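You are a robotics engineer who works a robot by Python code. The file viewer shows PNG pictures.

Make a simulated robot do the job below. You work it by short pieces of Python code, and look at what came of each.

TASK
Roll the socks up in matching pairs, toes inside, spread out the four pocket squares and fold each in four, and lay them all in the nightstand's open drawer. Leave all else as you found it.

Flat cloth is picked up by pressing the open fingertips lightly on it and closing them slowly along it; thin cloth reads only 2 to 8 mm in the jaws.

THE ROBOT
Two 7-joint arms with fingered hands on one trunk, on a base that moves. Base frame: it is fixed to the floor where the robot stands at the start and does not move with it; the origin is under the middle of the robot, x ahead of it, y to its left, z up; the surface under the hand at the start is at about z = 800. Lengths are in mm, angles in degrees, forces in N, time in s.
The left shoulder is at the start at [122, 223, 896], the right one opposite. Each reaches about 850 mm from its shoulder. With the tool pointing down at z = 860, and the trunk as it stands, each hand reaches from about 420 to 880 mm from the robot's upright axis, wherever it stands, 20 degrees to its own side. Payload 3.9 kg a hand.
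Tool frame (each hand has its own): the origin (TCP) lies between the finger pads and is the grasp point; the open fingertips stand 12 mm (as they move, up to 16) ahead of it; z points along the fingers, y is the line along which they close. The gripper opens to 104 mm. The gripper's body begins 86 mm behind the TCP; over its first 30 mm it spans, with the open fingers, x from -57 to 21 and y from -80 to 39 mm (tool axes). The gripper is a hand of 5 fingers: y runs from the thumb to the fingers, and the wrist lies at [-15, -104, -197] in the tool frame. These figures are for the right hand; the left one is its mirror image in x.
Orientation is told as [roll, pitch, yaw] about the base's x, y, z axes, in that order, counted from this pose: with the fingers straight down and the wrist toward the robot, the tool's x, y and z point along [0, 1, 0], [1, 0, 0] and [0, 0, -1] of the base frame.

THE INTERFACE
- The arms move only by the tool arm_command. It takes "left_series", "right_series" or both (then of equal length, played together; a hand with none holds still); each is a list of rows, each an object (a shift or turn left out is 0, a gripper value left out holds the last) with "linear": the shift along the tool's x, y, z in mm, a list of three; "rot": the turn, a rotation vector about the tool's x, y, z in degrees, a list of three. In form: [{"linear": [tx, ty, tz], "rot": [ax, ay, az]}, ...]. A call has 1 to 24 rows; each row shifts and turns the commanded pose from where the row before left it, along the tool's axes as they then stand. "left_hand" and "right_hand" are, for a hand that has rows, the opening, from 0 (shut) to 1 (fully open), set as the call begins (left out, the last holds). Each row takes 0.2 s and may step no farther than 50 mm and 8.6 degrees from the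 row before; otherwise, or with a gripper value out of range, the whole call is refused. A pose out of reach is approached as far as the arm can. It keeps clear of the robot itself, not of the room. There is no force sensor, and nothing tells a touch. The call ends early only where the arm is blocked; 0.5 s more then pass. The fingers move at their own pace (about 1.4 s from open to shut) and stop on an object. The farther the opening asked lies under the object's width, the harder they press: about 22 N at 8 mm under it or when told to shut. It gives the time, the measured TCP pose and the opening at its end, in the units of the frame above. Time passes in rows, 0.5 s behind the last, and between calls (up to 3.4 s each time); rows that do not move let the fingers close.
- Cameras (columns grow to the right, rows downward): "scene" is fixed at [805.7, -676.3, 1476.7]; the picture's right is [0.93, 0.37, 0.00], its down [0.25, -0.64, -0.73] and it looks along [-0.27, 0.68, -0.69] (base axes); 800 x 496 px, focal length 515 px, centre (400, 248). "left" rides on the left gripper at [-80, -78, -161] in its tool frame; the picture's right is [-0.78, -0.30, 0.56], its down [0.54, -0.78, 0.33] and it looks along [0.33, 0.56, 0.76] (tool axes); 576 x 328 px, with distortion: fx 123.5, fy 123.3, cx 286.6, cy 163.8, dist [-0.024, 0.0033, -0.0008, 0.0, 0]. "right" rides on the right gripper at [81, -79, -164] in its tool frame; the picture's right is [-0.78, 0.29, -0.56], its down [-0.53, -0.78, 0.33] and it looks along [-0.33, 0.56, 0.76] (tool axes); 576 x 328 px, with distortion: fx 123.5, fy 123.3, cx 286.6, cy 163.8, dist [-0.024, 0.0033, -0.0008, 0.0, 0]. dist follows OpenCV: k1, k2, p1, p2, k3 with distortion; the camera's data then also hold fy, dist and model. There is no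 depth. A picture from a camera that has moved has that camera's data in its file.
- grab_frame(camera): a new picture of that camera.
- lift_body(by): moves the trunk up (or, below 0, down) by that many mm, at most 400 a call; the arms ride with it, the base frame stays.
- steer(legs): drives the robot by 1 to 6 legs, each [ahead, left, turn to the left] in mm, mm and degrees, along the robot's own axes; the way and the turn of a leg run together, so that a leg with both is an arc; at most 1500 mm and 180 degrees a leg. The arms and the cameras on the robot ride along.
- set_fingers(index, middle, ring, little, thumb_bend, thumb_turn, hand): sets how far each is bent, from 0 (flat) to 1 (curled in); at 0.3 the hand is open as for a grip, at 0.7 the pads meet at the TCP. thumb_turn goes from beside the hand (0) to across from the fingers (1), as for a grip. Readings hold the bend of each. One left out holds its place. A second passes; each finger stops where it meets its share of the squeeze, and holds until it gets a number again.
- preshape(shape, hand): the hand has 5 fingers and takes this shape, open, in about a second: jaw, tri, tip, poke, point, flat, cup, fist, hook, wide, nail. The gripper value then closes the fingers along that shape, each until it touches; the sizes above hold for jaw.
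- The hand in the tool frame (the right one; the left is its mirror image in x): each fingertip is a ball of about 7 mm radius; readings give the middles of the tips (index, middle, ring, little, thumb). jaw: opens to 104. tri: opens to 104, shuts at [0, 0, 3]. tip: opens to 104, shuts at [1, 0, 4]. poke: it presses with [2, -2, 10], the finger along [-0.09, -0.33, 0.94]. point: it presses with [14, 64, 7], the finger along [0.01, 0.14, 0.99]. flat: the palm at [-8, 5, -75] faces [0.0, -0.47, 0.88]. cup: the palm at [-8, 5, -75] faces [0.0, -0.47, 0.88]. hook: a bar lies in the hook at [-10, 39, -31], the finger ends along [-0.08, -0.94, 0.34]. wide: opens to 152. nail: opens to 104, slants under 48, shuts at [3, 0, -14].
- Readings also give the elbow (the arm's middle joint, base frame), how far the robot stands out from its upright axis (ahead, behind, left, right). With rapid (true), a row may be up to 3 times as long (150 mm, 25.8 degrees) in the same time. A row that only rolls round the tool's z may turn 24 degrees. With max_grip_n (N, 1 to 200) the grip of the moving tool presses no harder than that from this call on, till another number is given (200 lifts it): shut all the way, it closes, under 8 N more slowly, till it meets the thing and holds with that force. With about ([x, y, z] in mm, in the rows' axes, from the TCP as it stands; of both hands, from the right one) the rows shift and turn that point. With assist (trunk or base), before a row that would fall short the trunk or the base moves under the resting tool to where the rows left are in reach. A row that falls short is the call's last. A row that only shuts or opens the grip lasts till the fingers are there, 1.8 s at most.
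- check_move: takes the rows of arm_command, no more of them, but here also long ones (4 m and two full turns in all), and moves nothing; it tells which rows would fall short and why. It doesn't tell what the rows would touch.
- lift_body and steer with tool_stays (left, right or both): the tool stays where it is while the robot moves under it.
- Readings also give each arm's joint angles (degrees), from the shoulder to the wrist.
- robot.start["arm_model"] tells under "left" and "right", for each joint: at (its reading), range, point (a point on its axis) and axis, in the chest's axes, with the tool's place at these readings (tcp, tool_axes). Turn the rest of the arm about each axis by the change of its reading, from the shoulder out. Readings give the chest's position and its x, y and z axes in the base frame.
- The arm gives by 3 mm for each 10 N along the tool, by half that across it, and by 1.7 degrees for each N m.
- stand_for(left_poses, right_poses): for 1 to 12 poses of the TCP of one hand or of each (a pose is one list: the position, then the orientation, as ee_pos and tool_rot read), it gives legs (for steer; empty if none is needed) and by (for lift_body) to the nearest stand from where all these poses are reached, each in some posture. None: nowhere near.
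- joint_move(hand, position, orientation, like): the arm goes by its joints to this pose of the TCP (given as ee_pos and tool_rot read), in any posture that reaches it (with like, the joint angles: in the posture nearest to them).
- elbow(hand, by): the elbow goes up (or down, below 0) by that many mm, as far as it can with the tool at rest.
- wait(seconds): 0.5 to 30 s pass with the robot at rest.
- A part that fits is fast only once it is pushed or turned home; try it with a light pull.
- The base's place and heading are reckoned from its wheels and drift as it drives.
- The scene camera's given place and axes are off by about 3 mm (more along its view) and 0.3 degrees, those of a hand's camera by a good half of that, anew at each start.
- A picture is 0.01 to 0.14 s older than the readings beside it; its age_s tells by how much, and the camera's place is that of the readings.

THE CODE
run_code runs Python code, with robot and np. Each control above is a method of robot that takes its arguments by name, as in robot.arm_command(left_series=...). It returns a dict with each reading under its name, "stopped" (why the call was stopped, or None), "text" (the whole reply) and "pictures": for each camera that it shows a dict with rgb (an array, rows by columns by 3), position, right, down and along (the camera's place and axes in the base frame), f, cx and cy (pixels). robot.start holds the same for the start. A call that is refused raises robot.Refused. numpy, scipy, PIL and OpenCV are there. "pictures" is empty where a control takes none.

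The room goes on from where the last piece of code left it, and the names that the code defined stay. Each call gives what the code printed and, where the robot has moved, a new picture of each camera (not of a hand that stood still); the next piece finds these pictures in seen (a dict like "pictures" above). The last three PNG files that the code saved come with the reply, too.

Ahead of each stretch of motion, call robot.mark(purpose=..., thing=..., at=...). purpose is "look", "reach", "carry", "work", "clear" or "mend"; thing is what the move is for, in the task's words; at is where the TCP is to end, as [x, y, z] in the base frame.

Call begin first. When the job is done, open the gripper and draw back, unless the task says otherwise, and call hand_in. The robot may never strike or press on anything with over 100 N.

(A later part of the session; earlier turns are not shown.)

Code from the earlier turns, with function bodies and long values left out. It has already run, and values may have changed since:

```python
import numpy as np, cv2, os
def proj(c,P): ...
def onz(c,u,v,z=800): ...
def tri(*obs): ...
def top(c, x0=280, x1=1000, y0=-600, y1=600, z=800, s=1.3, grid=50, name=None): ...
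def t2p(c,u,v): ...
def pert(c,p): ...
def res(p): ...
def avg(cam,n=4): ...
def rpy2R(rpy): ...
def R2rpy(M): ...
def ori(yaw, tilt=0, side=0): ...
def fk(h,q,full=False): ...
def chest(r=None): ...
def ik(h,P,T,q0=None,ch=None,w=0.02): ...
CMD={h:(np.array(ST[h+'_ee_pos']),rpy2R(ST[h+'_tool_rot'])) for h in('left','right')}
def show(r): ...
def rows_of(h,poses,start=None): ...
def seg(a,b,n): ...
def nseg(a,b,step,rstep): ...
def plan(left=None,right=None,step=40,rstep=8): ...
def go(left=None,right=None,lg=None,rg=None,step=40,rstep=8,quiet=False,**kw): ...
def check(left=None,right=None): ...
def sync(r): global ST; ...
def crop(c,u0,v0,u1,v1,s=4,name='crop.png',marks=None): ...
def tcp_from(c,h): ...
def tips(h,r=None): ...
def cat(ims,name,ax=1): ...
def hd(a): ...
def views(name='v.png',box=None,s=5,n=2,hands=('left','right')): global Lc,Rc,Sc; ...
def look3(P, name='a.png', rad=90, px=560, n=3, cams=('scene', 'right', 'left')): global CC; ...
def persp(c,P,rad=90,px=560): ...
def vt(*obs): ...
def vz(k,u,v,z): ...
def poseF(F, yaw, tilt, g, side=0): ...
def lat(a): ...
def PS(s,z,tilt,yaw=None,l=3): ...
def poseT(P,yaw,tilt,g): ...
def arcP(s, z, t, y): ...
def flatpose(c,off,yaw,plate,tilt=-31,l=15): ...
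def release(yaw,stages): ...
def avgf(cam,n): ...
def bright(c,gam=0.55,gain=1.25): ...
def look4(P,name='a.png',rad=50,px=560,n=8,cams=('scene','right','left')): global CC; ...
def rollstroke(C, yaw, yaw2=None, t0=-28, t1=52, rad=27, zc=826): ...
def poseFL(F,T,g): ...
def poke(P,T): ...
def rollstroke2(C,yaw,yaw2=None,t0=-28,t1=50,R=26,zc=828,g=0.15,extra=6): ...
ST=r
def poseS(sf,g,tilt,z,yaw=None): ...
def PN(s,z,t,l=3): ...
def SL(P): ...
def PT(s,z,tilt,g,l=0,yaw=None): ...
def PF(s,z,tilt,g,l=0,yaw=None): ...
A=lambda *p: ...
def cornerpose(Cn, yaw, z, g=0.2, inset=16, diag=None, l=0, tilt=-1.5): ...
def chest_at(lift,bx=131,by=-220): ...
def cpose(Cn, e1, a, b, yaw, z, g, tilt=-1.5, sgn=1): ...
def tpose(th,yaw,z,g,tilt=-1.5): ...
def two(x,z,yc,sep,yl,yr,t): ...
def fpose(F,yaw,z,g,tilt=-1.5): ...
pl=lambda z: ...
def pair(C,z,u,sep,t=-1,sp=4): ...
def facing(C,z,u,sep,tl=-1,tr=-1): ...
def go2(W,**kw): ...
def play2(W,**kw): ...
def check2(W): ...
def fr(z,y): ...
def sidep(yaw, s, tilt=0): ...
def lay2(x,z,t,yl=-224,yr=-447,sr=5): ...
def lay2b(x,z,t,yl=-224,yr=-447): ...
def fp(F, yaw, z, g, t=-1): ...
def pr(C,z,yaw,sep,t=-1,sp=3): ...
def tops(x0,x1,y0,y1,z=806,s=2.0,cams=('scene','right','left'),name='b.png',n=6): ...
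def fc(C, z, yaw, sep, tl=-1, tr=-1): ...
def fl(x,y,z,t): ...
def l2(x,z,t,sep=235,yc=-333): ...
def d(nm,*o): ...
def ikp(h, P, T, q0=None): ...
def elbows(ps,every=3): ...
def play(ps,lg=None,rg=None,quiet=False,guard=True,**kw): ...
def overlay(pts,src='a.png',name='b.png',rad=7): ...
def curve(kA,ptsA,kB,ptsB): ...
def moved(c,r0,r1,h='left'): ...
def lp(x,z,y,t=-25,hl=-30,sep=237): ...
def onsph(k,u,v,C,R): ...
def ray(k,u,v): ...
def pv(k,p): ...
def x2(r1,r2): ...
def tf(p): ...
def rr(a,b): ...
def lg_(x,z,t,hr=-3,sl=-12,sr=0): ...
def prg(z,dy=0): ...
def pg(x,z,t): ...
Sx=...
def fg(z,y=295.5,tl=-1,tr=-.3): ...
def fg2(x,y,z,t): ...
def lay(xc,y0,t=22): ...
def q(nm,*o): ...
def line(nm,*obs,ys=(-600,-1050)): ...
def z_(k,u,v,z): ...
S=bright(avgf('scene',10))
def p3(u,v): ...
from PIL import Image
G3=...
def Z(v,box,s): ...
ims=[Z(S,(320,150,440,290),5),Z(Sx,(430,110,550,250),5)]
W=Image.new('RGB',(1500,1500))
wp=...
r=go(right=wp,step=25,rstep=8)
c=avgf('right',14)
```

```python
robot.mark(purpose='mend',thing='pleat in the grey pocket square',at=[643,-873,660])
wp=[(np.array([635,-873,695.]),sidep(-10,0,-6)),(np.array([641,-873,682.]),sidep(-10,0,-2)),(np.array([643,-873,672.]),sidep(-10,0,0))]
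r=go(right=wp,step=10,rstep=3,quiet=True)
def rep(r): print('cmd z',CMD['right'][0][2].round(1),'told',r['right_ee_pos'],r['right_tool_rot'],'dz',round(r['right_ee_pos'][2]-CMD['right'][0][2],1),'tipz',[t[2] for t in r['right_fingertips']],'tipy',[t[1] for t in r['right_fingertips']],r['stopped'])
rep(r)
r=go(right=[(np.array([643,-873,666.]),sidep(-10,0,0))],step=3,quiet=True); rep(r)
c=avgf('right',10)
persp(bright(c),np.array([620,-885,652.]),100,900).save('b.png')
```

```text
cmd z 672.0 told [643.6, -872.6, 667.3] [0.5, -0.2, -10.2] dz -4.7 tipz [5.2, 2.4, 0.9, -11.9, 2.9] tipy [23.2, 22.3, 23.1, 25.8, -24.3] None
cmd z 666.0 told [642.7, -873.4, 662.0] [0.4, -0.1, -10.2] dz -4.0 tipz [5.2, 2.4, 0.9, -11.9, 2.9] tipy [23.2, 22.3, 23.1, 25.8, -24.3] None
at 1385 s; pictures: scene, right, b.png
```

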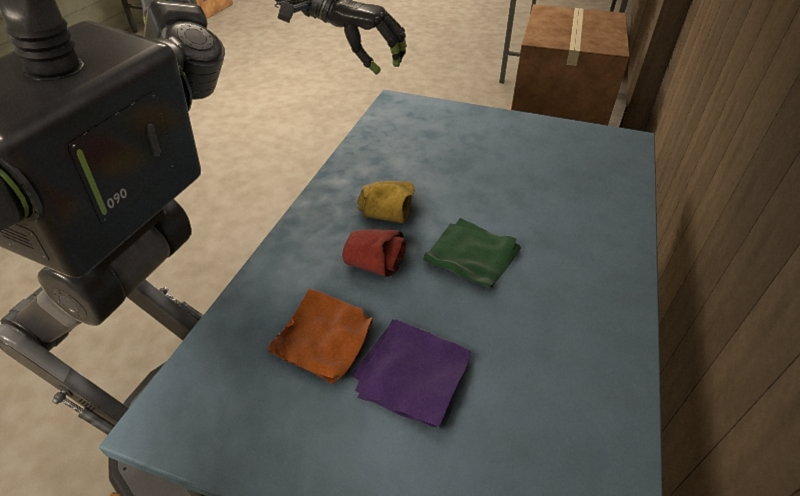

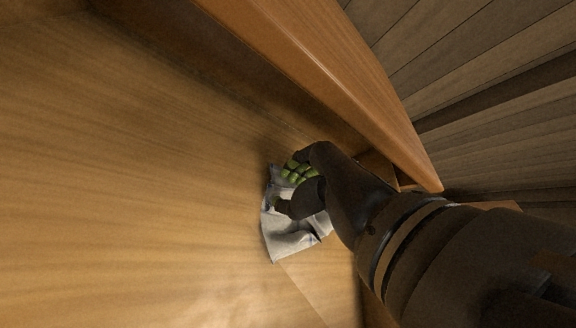

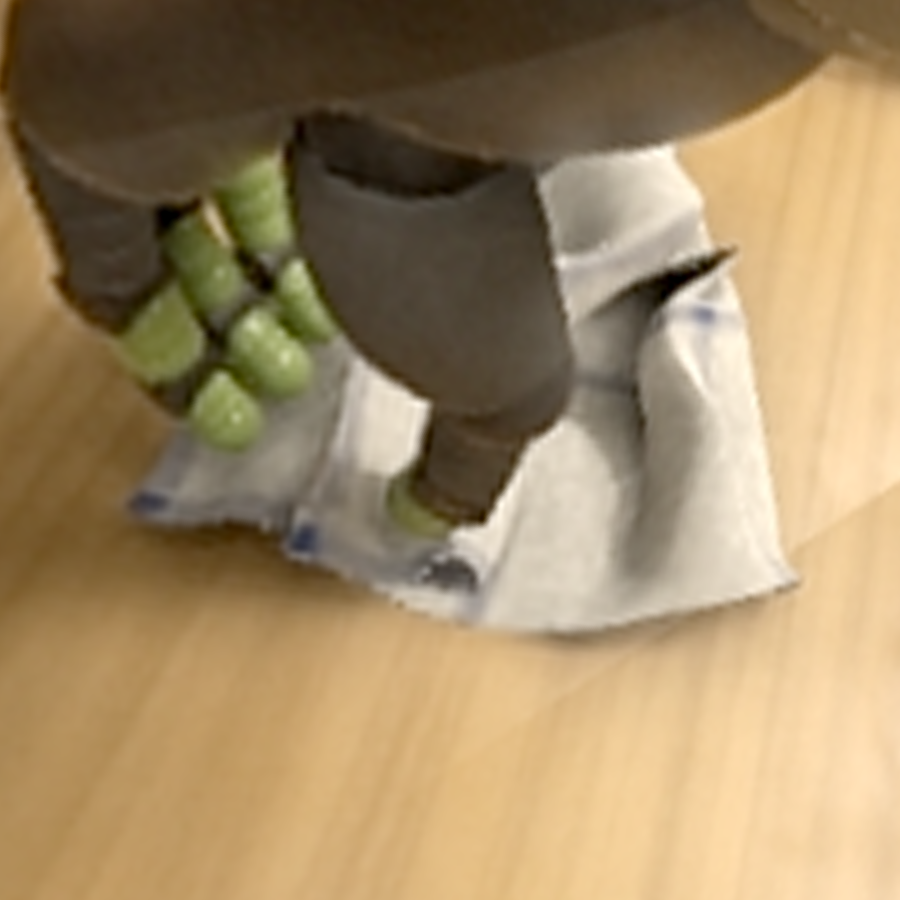

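```python
for z in [662,659,656,653]:
    r=go(right=[(np.array([643,-873,float(z)]),sidep(-10,0,0))],step=4,quiet=True); rep(r)
    if r['right_ee_pos'][2]-z>-2.8: break
c=avgf('right',10)
persp(bright(c),np.array([620,-885,650.]),100,900).save('b.png')
```

```text
cmd z 662.0 told [643.0, -873.0, 661.0] [0.5, -0.1, -10.2] dz -1.0 tipz [5.2, 2.4, 0.9, -11.9, 2.9] tipy [23.2, 22.3, 23.1, 25.8, -24.3] None
at 1386 s; pictures: scene, b.png
```

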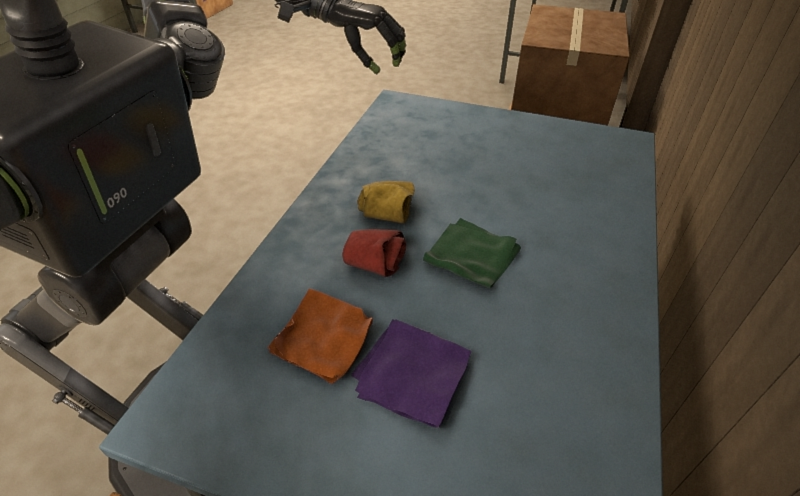

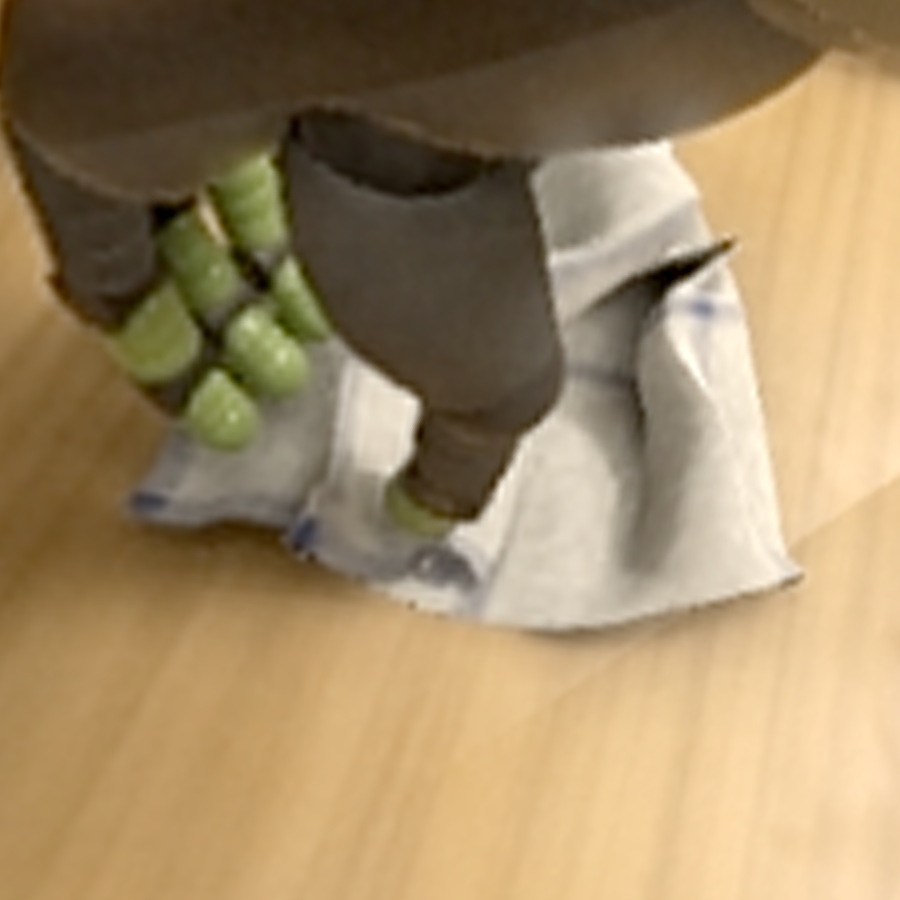

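```python
hv=np.array([np.cos(np.radians(-10)),np.sin(np.radians(-10)),0])
PF=np.array([643,-873,661.5])
def spread(g,z,tilt=1):
    P=PF-hv*52*(g-0.3); P[2]=z
    r=go(right=[(P,sidep(-10,0,tilt))],rg=g,step=40,quiet=True); rep(r); return r
r=spread(0.40,661.5); r=spread(0.50,661.5)
c=avgf('right',10)
persp(bright(c),np.array([615,-885,650.]),100,900).save('b.png')
top(bright(c),500,720,-1000,-800,z=650,s=4,grid=20,name='a.png')
```

```text
cmd z 661.5 told [638.9, -871.6, 659.8] [0.4, 1.0, -9.7] dz -1.7 tipz [4.4, 2.8, 1.2, -12.4, 3.2] tipy [26.7, 26.8, 28.8, 30.7, -28.8] None
cmd z 661.5 told [633.5, -870.7, 659.3] [0.4, 1.0, -9.8] dz -2.2 tipz [4.7, 4.1, 1.2, -12.2, 2.9] tipy [34.4, 37.1, 32.4, 36.0, -38.6] None
at 1387 s; pictures: scene, right, b.png, a.png
```

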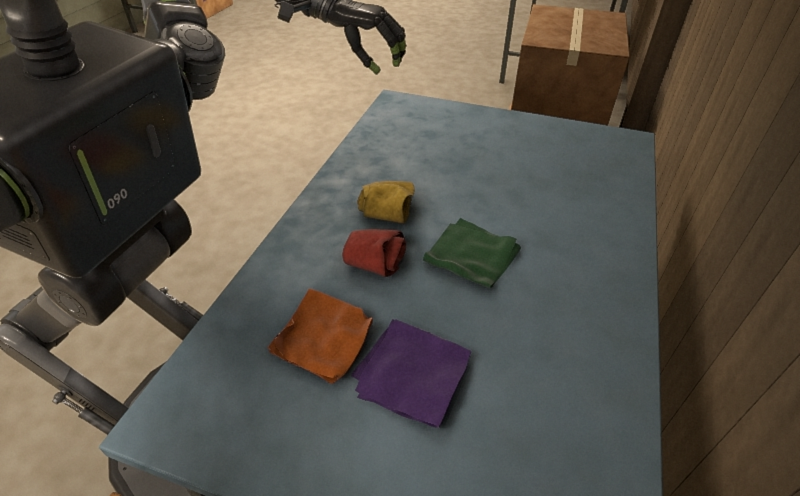

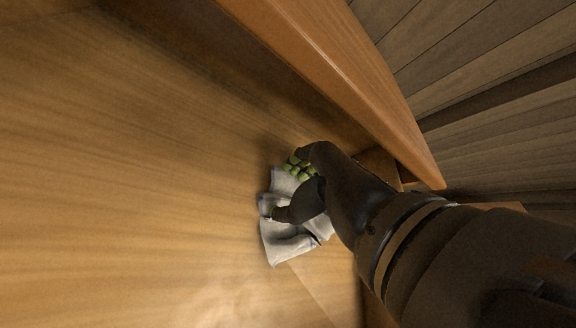

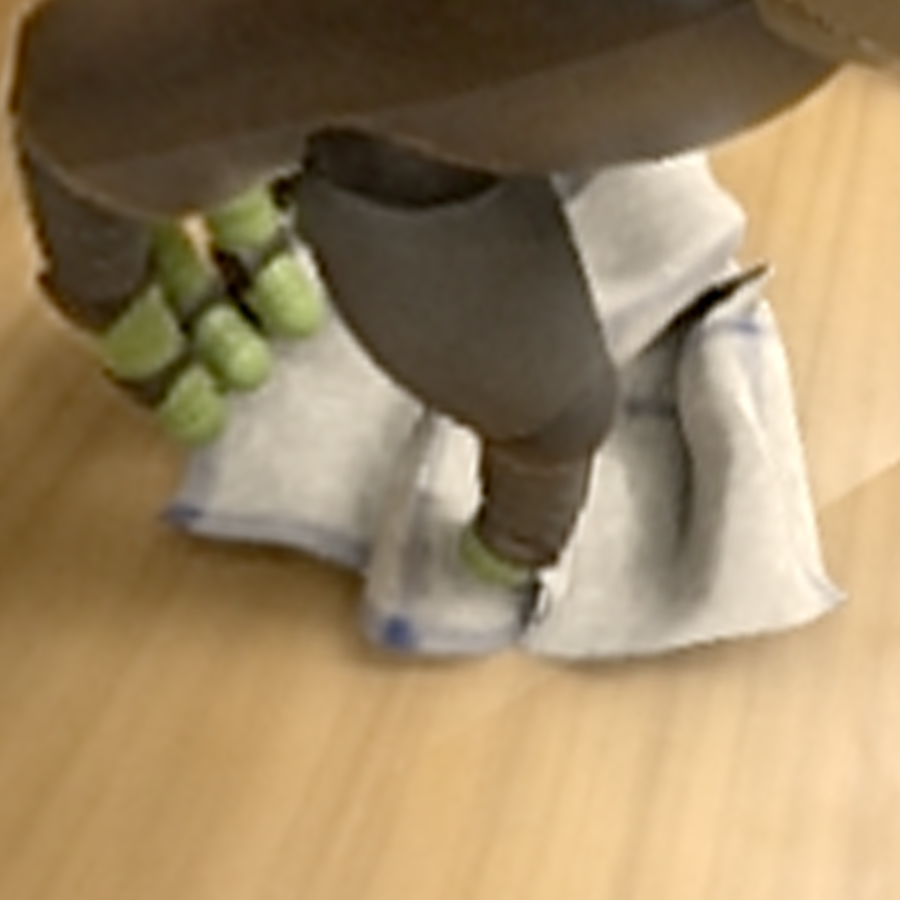

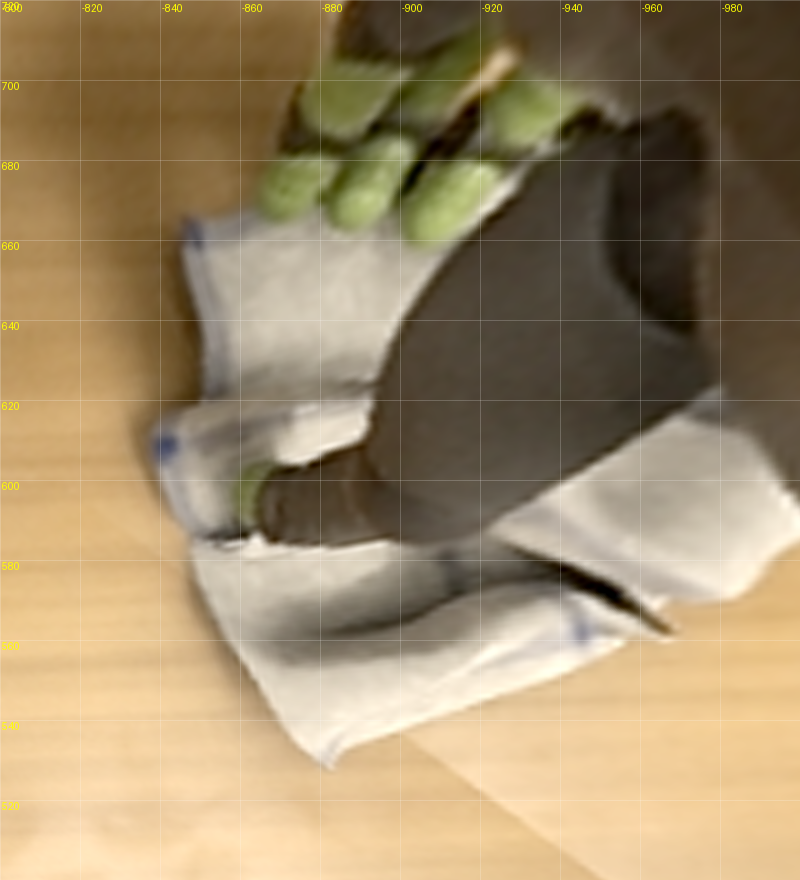

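```python
robot.mark(purpose='mend',thing='pleat in the grey pocket square',at=[600,-860,725])
wp=[(np.array([632,-871,672.]),sidep(-10,0,0)),(np.array([628,-871,690.]),sidep(-12,0,-5)),(np.array([612,-880,712.]),sidep(-35,2,-6)),(np.array([600,-915,722.]),sidep(-75,6,0))]
r=check(right=wp)
if 'every row' in r['text']:
    r=go(right=wp,step=20,rstep=8)
    c=avgf('right',14); G5=c
    persp(bright(c),np.array([600,-900,655.]),120,1000).save('b.png')
    top(bright(c),500,720,-1040,-780,z=652,s=4,grid=20,name='a.png')
    print(c['position'])
```

```text
right hand would fall short: row 4 (row 4: joint 5, 7 at its end (1 is at the shoulder); short by 37.0 mm and 40.0 degrees; another posture of the arm reaches the last pose; with assist the robot looks for a place from which the rows are in reach)
right fingertips at the last pose, as now bent (base frame): [[615.0, -946.0, 714.0], [601.0, -953.0, 713.0], [583.0, -954.0, 714.0], [567.0, -961.0, 725.0], [591.0, -878.0, 715.0]]
at 1387 s; pictures: scene
```

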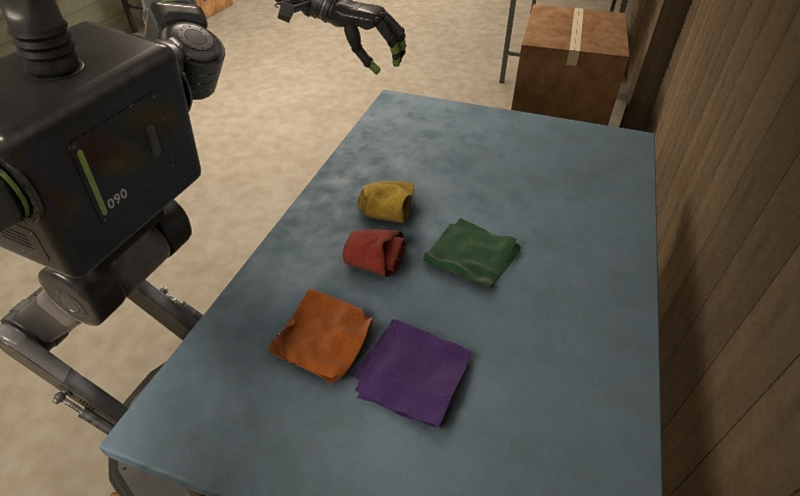

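```python
wp=[(np.array([632,-871,672.]),sidep(-10,0,0)),(np.array([628,-871,690.]),sidep(-12,0,-5)),(np.array([618,-895,712.]),sidep(-28,4,-5)),(np.array([612,-935,730.]),sidep(-45,8,-2))]
r=check(right=wp)
if 'every row' in r['text']:
    r=go(right=wp,step=20,rstep=8)
    c=avgf('right',14); G5=c
    persp(bright(c),np.array([600,-900,655.]),120,1000).save('b.png')
    top(bright(c),500,720,-1040,-780,z=652,s=4,grid=20,name='a.png')
    print(c['position'])
```

```text
right hand would fall short: row 4 (row 4: joint 5, 7 at its end (1 is at the shoulder); short by 6.0 mm and 4.0 degrees; another posture of the arm reaches the last pose; with assist the robot looks for a place from which the rows are in reach)
right fingertips at the last pose, as now bent (base frame): [[641.0, -955.0, 724.0], [632.0, -968.0, 721.0], [617.0, -977.0, 722.0], [606.0, -992.0, 732.0], [586.0, -908.0, 722.0]]
at 1387 s; pictures: scene
```

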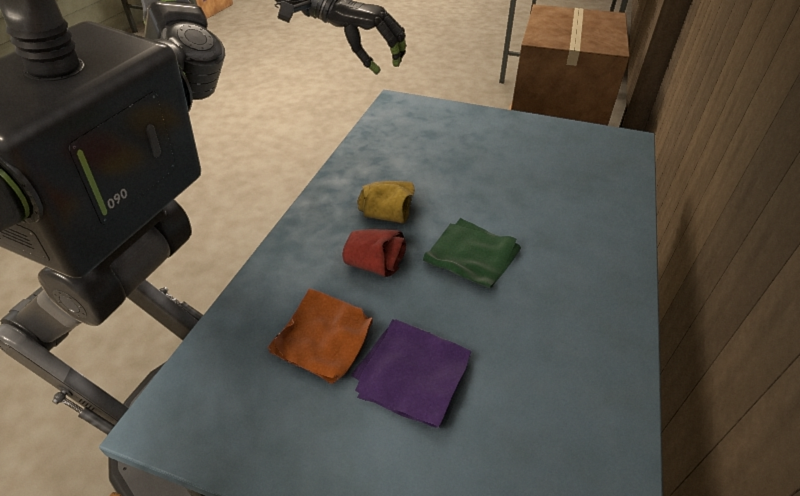

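```python
print(r.keys() if isinstance(r,dict) else r)
print([ (j['range']) for j in robot.start['arm_model']['right']['joints']] if 'joints' in robot.start['arm_model']['right'] else robot.start['arm_model']['right'])
print(ST if not isinstance(ST,dict) else {k:v for k,v in ST.items() if 'right' in k and k!='pictures'})
ps=plan(right=wp,step=20,rstep=8)
print(len(ps['right']))
r=check(right=ps['right'])
```

```text
dict_keys(['stopped', 'text', 'right hand would fall short', 'right fingertips at the last pose, as now bent (base frame)', 'pictures'])
{'at': [121.85, 62.3, -42.03, 116.45, 87.63, -115.32, 48.13], 'range': [[-66.0, 170.0], [-23.0, 147.0], [-147.0, 147.0], [2.0, 144.0], [-164.0, 164.0], [-115.0, 115.0], [-172.0, 172.0]], 'point': [[37.1, -153.0, -0.1], [37.1, -222.5, -0.1], [75.8, -309.6, 24.2], [168.3, -506.4, 99.7], [168.7, -454.3, 183.7], [152.7, -315.8, 334.9], [200.7, -315.9, 308.0]], 'axis': [[-0.0002, -1.0, 0.0005], [0.5302, -0.0006, -0.8479], [0.3939, -0.8854, 0.2469], [-0.9127, -0.3449, 0.2191], [-0.0779, 0.6733, 0.7352], [0.3631, -0.6676, 0.6499], [0.8726, -0.0008, -0.4884]], 'slides': [False, False, False, False, False, False, False], 'tcp': [327.8, -301.0, 196.4], 'tool_axes': [[0.0009, 1.0, -0.0001], [0.9152, -0.0008, 0.403], [0.403, -0.0005, -0.9152]]}
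{'right_ee_pos': [633.5, -870.7, 659.3], 'right_tool_rot': [0.4, 1.0, -9.8], 'right_grip_width': 57.1, 'right_shape': 'jaw', 'right_bend': [0.49, 0.48, 0.5, 0.5, 0.49, 1.0], 'right_fingertips': [[5.7, 34.4, 4.7], [-10.5, 37.1, 4.1], [-27.6, 32.4, 1.2], [-42.8, 36.0, -12.2], [0.1, -38.6, 2.9]], 'right_joint angles': [85.6, 58.9, -140.4, 45.7, -0.5, 17.8, 121.6], 'right_elbow': [339.0, -741.0, 1053.0], "right joints allow a turn about the tool's z of": [0.0, -20.0]}
8
right hand would fall short: row 8 (row 8: joint 5, 7 at its end (1 is at the shoulder); short by 6.0 mm and 4.0 degrees; another posture of the arm reaches the last pose; with assist the robot looks for a place from which the rows are in reach)
right fingertips at the last pose, as now bent (base frame): [[641.0, -955.0, 724.0], [632.0, -968.0, 721.0], [617.0, -977.0, 722.0], [606.0, -992.0, 732.0], [586.0, -908.0, 722.0]]
at 1387 s; pictures: scene
```

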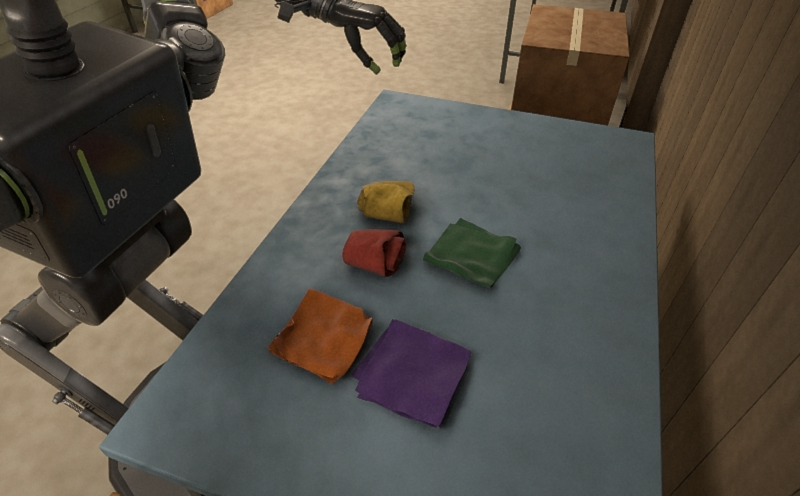

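```python
wp=[(np.array([632,-871,672.]),sidep(-10,0,-1)),(np.array([628,-872,690.]),sidep(-10,0,-8)),(np.array([620,-876,712.]),sidep(-12,0,-13)),(np.array([610,-890,730.]),sidep(-28,0,-14)),(np.array([605,-930,735.]),sidep(-58,5,-8)),(np.array([600,-950,730.]),sidep(-80,8,-2))]
r=check(right=wp)
if 'every row' in r['text']:
    r=go(right=wp,step=22,rstep=8)
    c=avgf('right',14); G5=c
    persp(bright(c),np.array([600,-900,655.]),120,1000).save('b.png')
    top(bright(c),500,720,-1040,-780,z=652,s=4,grid=20,name='a.png')
    print(c['position'])
```

```text
every row is in reach
right fingertips at the last pose, as now bent (base frame): [[612.0, -983.0, 724.0], [597.0, -988.0, 721.0], [579.0, -987.0, 722.0], [563.0, -993.0, 733.0], [594.0, -913.0, 722.0]]
t 1390.5 stopped None
left [427.6, 220.9, 1038.4] [-0.3, -28.2, 5.2] w 31.4 err [-0.5 -4.4  2.2] bend [0.57, 0.58, 0.58, 0.58, 0.58, 1.0] q [66, 146, -68, 139, 105, -9, 5]
right [600.0, -949.4, 725.5] [8.2, -1.5, -80.3] w 50.2 err [ 0.   0.6 -4.5] bend [0.5, 0.5, 0.5, 0.5, 0.53, 1.0] q [88, 69, -119, 60, 59, -45, 101]
[ 640.5 -857.3  896.6]
at 1390 s; pictures: scene, right, b.png, a.png
```

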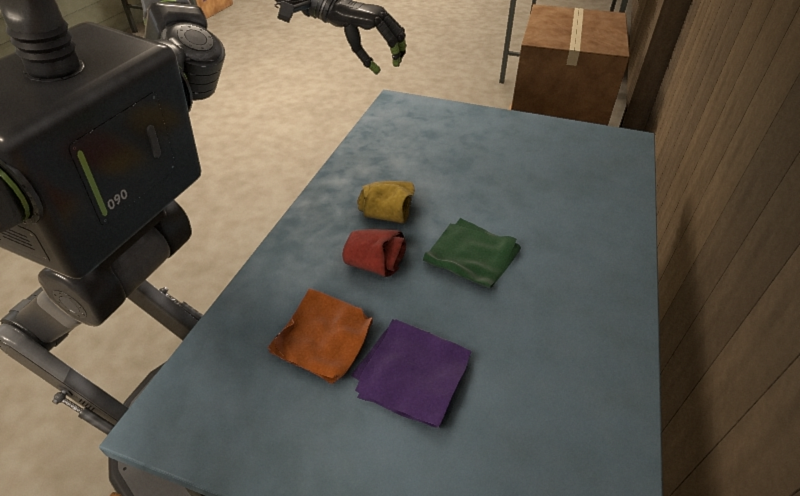

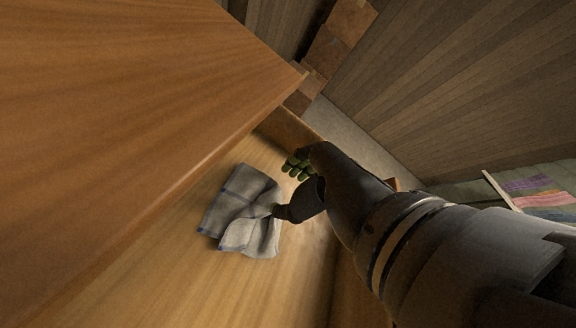

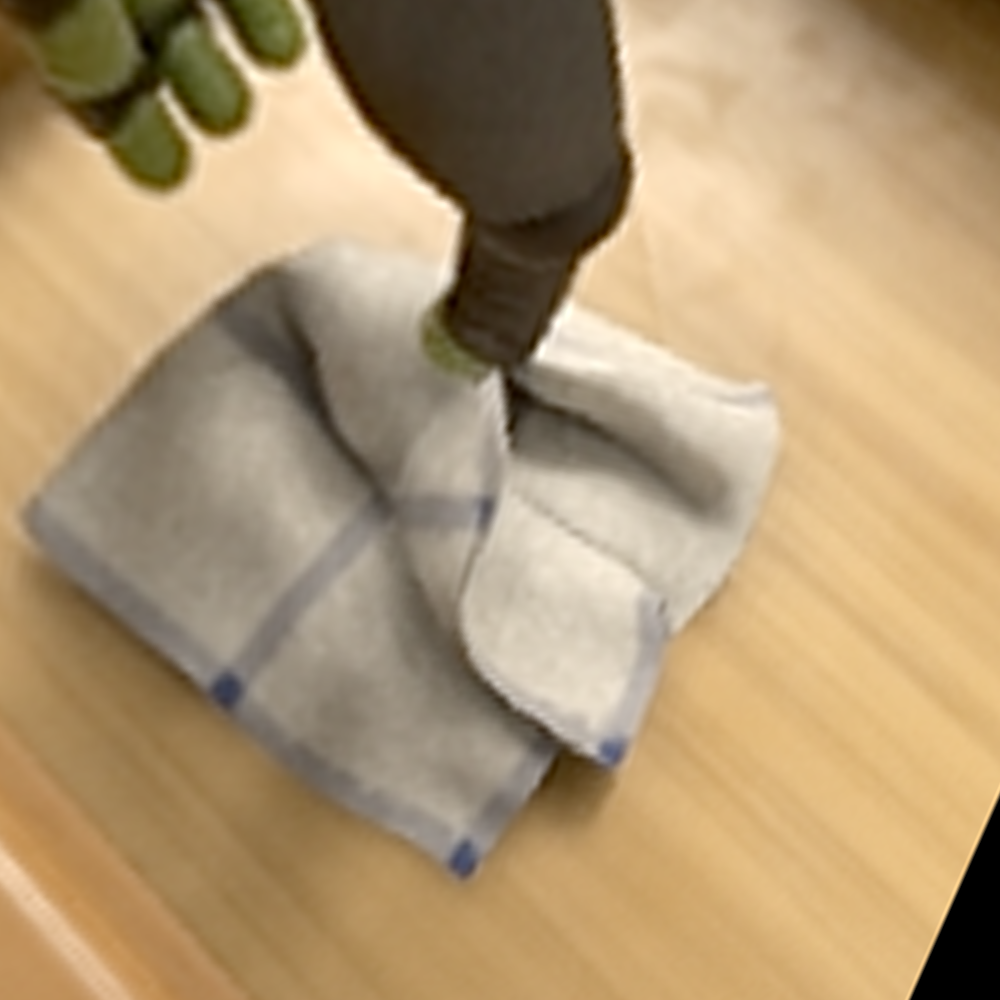

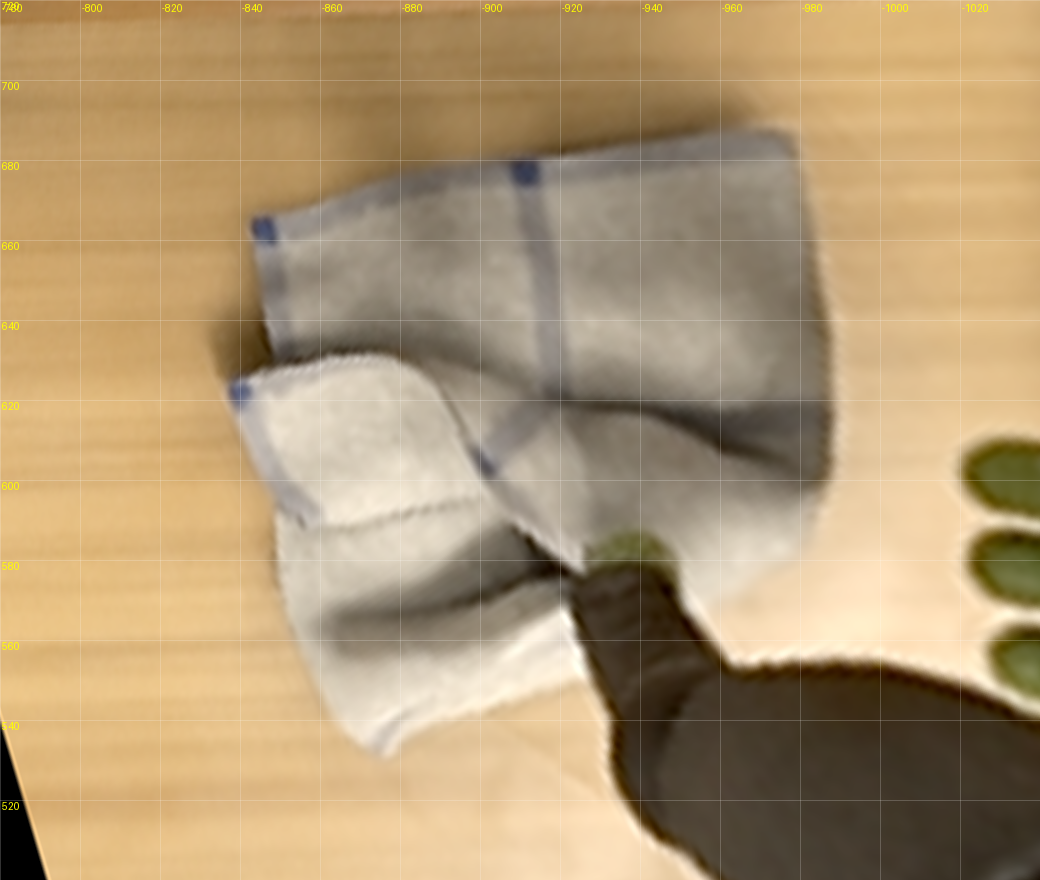

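```python
robot.mark(purpose='mend',thing='turned-in corner of the grey pocket square',at=[585,-866,662])
r=robot.preshape(shape='poke',hand='right'); 
print(r['right_fingertips'], r['right_ee_pos'])
O=sidep(-80,10,2)
def tcp_for(tip,O): return np.array(tip,float)-O@np.array([2,-2,3.])+np.array([0,0,4.5])
wp=[(tcp_for([635,-880,700],O),O),(tcp_for([648,-857,678],O),O),(tcp_for([648,-856,661],O),O),(tcp_for([620,-860,660],O),O),(tcp_for([592,-865,660],O),O)]
for p,o in wp: print(p.round(1),'cam',(p+o@np.array([81,-79,-164])).round(0), 'knuckle',(p+o@np.array([24,39,-110])).round(0))
r_=check(right=wp)
```

```text
[[0.8, 6.9, 5.0], [-8.7, -3.0, -42.7], [-25.6, -6.8, -52.0], [-38.0, -9.3, -57.6], [9.4, -0.4, -39.1]] [599.7, -949.6, 725.8]
[ 632.9 -882.5  707. ] cam [ 670. -802.  885.] knuckle [ 645. -924.  818.]
[ 645.9 -859.5  685. ] cam [ 683. -779.  863.] knuckle [ 658. -901.  796.]
[ 645.9 -858.5  668. ] cam [ 683. -778.  846.] knuckle [ 658. -900.  779.]
[ 617.9 -862.5  667. ] cam [ 655. -782.  845.] knuckle [ 630. -904.  778.]
[ 589.9 -867.5  667. ] cam [ 627. -787.  845.] knuckle [ 602. -909.  778.]
every row is in reach
right fingertips at the last pose, as now bent (base frame): [[593.0, -874.0, 658.0], [574.0, -869.0, 703.0], [556.0, -869.0, 710.0], [542.0, -869.0, 713.0], [593.0, -868.0, 703.0]]
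at 1392 s; pictures: scene, right
```

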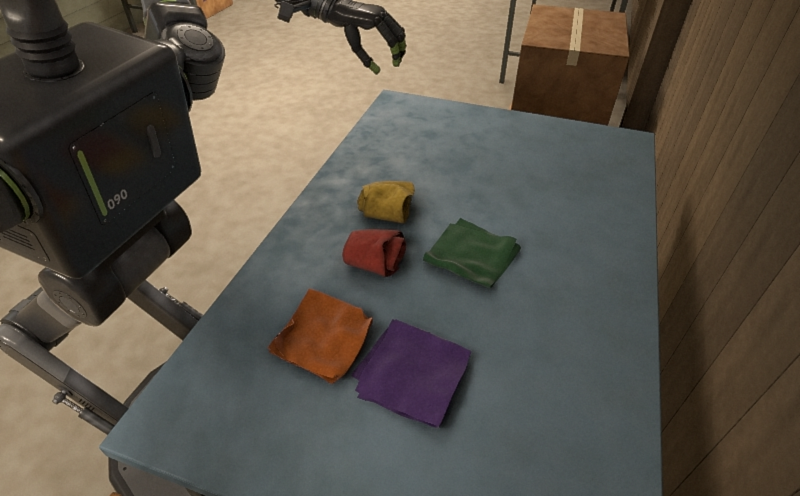

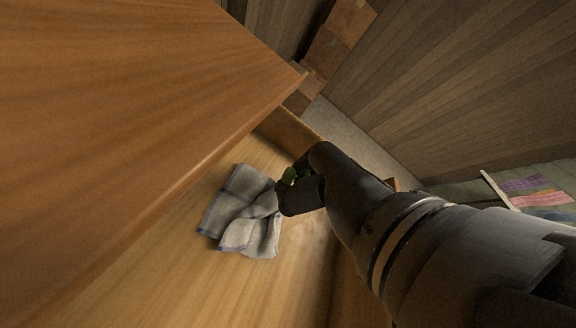

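```python
def tcp_for(tip,O,sag=4.5): return np.array(tip,float)-O@np.array([0.8,6.9,5.])+np.array([0,0,sag])
wp=[(tcp_for([635,-880,700],O),O),(tcp_for([647,-857,680],O),O),(tcp_for([648,-856,661],O),O)]
ps=plan(right=wp,step=22)['right']
for x,y,z in [(640,-857,660),(630,-858,660),(620,-860,660),(610,-862,660),(600,-864,660),(590,-865,660)]:
    ps.append((tcp_for([x,y,z],O),O))
r=play(dict(right=ps))
c=avgf('right',12); G6=c
persp(bright(c),np.array([600,-900,655.]),120,1000).save('b.png')
top(bright(c),500,720,-1040,-780,z=652,s=4,grid=20,name='a.png')
```

```text
t 1395.2 stopped None
left [427.1, 221.1, 1038.4] [-0.4, -28.2, 5.2] w 31.4 err [-1.  -4.2  2.2] bend [0.57, 0.58, 0.58, 0.58, 0.58, 1.0] q [66, 146, -68, 139, 105, -9, 5]
right [586.6, -858.3, 666.2] [10.2, 2.4, -79.8] w 0.0 err [-0.6  0.4 -3.3] bend [0.71, 0.93, 0.95, 0.96, 1.0, 1.0] q [83, 69, -120, 74, 48, -46, 122]
at 1395 s; pictures: scene, right, b.png, a.png
```

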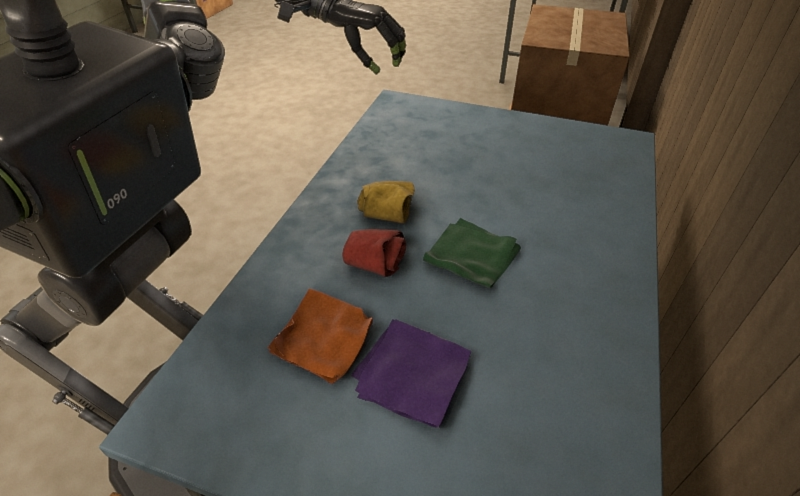

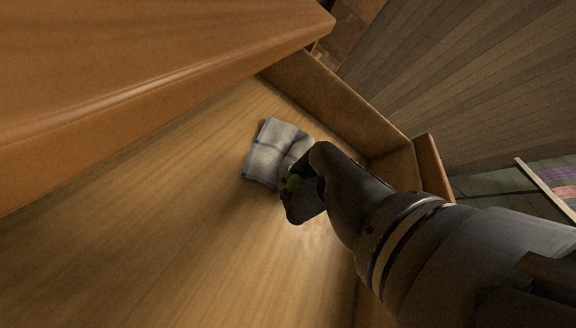

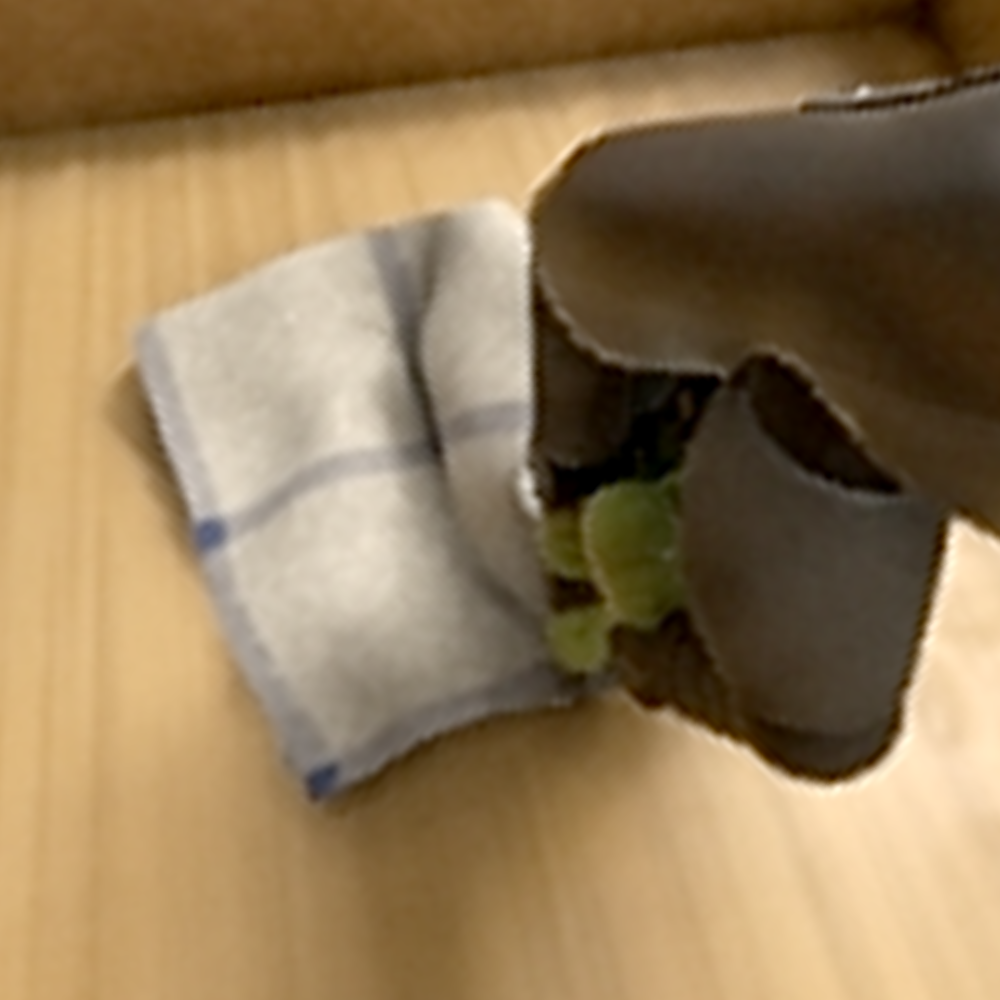

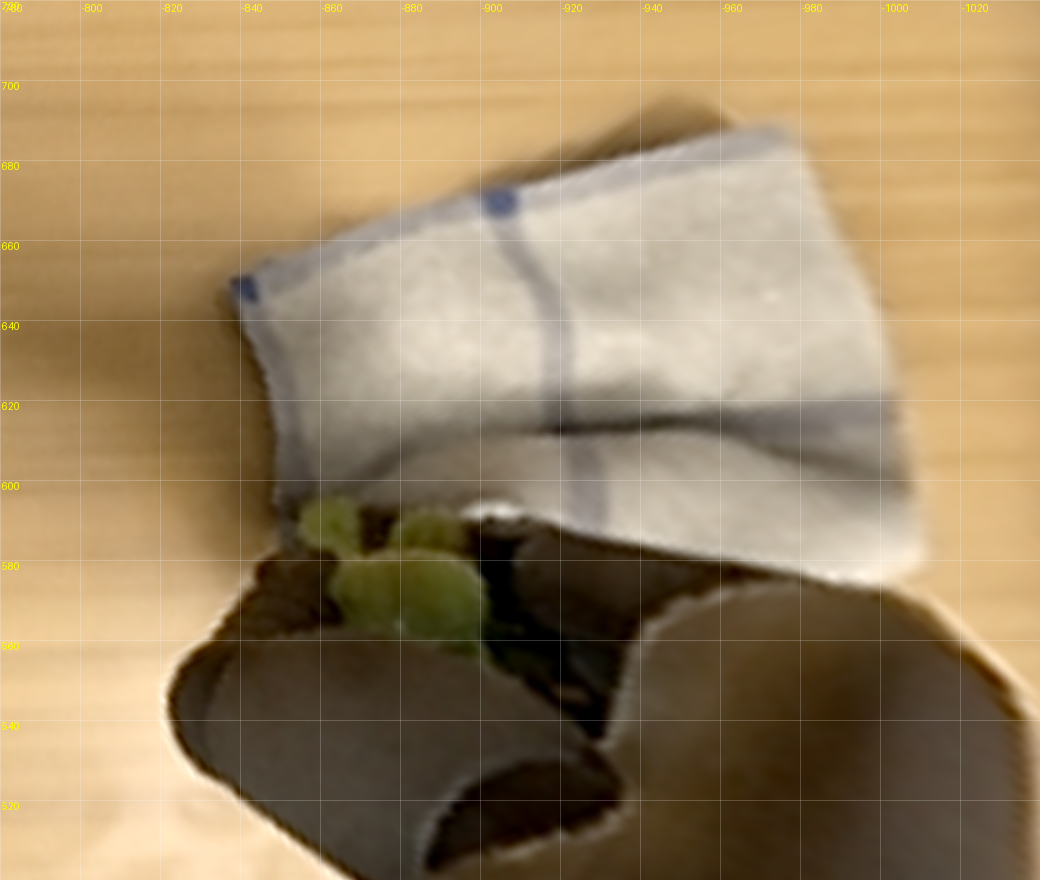

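```python
robot.mark(purpose='mend',thing='turned-in corner of the grey pocket square',at=[520,-872,715])
ps=[]
for x,y,z in [(580,-868,661),(568,-871,662),(556,-874,662),(544,-877,662),(532,-880,663),(522,-882,668),(515,-886,682),(515,-896,705)]:
    ps.append((tcp_for([x,y,z],O),O))
ps+= [(np.array([520,-915,735.]),O),(np.array([530,-945,745.]),O),(np.array([535,-975,745.]),O)]
r_=check(right=ps)
if 'every row' in r_['text']:
    r=play(dict(right=ps))
    c=avgf('right',12); G7=c
    persp(bright(c),np.array([590,-910,655.]),120,1000).save('b.png')
    top(bright(c),480,700,-1040,-780,z=652,s=4,grid=20,name='a.png')
```

```text
every row is in reach
right fingertips at the last pose, as now bent (base frame): [[537.0, -976.0, 738.0], [518.0, -976.0, 786.0], [500.0, -977.0, 792.0], [487.0, -977.0, 795.0], [533.0, -974.0, 782.0]]
t 1397.8 stopped None
left [427.1, 220.6, 1038.6] [-0.3, -28.2, 5.2] w 31.4 err [-1.  -4.7  2.4] bend [0.57, 0.58, 0.58, 0.58, 0.58, 1.0] q [66, 146, -68, 139, 105, -9, 5]
right [534.5, -976.0, 741.1] [10.2, 2.6, -79.7] w 0.0 err [-0.5 -1.  -3.9] bend [0.71, 0.93, 0.95, 0.96, 1.0, 1.0] q [86, 82, -112, 68, 62, -42, 91]
at 1398 s; pictures: scene, right, b.png, a.png
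```

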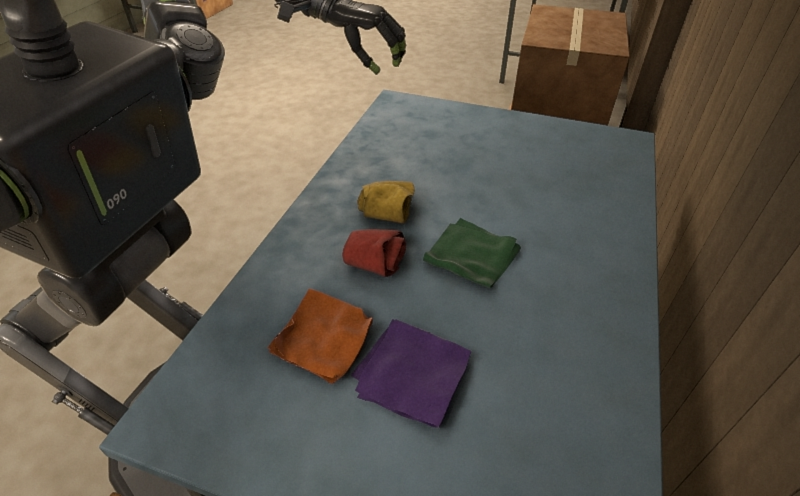

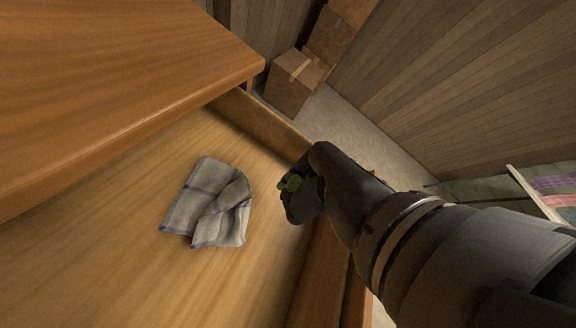

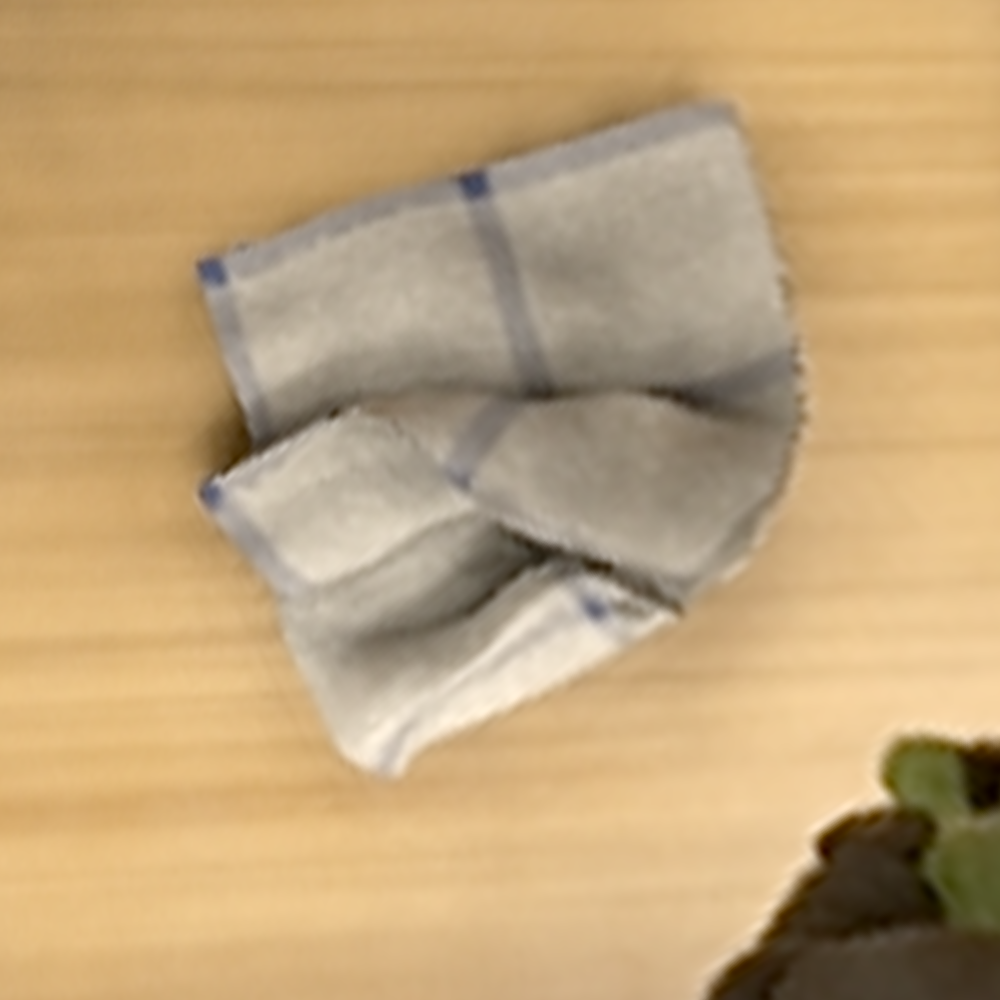

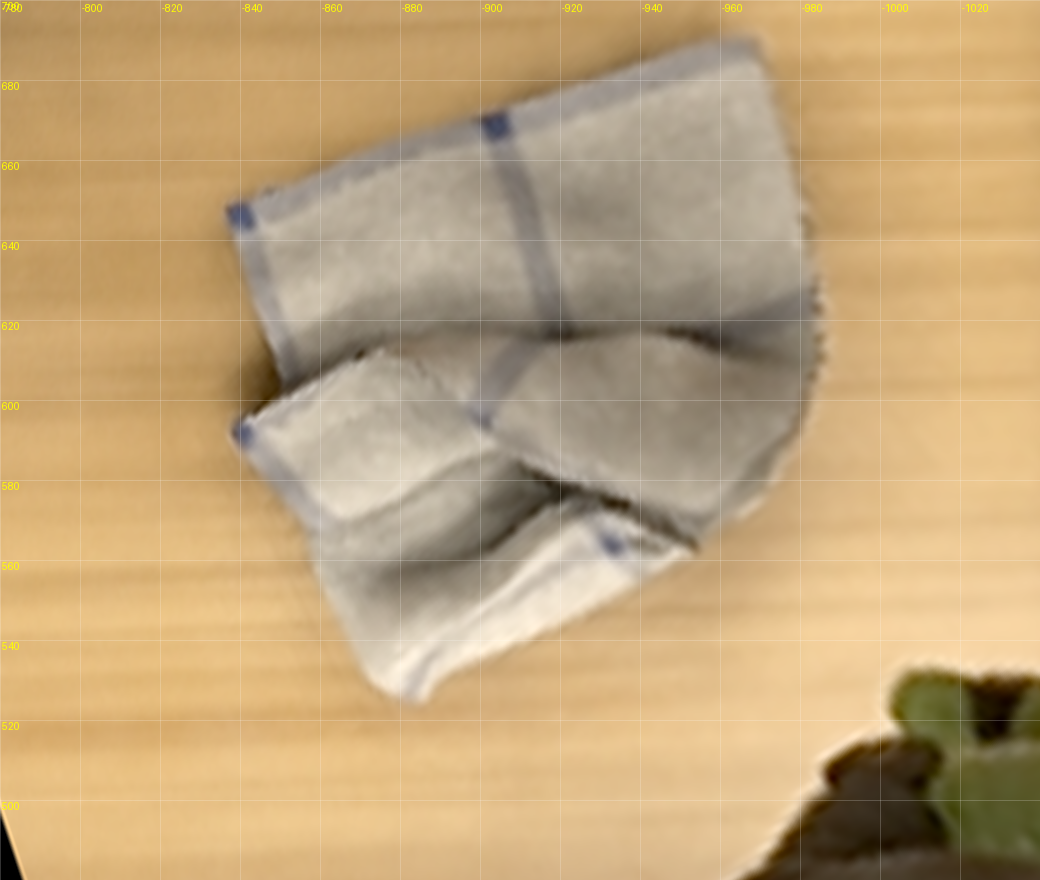

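```python
robot.mark(purpose='mend',thing='folded corner of the grey pocket square',at=[577,-967,665])
O=sidep(-105,10,0)
wp=[(np.array([562,-972,725.]),sidep(-95,10,0)),(np.array([577,-967,692.]),O)]
nxt=[(np.array([577,-967,665.5]),O),(np.array([573,-985,680.]),sidep(-100,12,0)),(np.array([568,-1030,675.]),sidep(-85,14,-3))]
r_=check(right=wp+nxt)
if 'every row' in r_['text']:
    robot.preshape(shape='jaw',hand='right')
    r=go(right=wp,rg=0.3,step=12)
    c=avgf('right',12); G8=c
    persp(bright(c),np.array([585,-950,655.]),80,900).save('b.png')
    top(bright(c),480,700,-1040,-780,z=660,s=4,grid=20,name='a.png')
    print(tips('right'))
```

```text
every row is in reach
right fingertips at the last pose, as now bent (base frame): [[571.0, -1031.0, 668.0], [547.0, -1026.0, 713.0], [529.0, -1024.0, 718.0], [517.0, -1023.0, 720.0], [563.0, -1026.0, 711.0]]
t 1401.0 stopped None
left [427.6, 221.0, 1038.3] [-0.3, -28.2, 5.2] w 31.4 err [-0.5 -4.3  2.1] bend [0.57, 0.58, 0.58, 0.58, 0.58, 1.0] q [66, 146, -68, 139, 105, -9, 5]
right [576.6, -967.7, 687.8] [10.0, 0.6, -105.1] w 31.0 err [-0.4 -0.7 -4.2] bend [0.59, 0.59, 0.61, 0.61, 0.58, 1.0] q [80, 62, -117, 47, 68, -52, 116]
[[ 577.14980248 -989.87688165  684.62767632]
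 [ 561.40020525 -985.8044467   681.85901951]
 [ 544.77264522 -978.31635329  682.06567085]
 [ 528.51451178 -976.62454137  691.78476904]
 [ 582.96303215 -946.18396535  684.98183132]]
at 1401 s; pictures: scene, right, b.png, a.png
```

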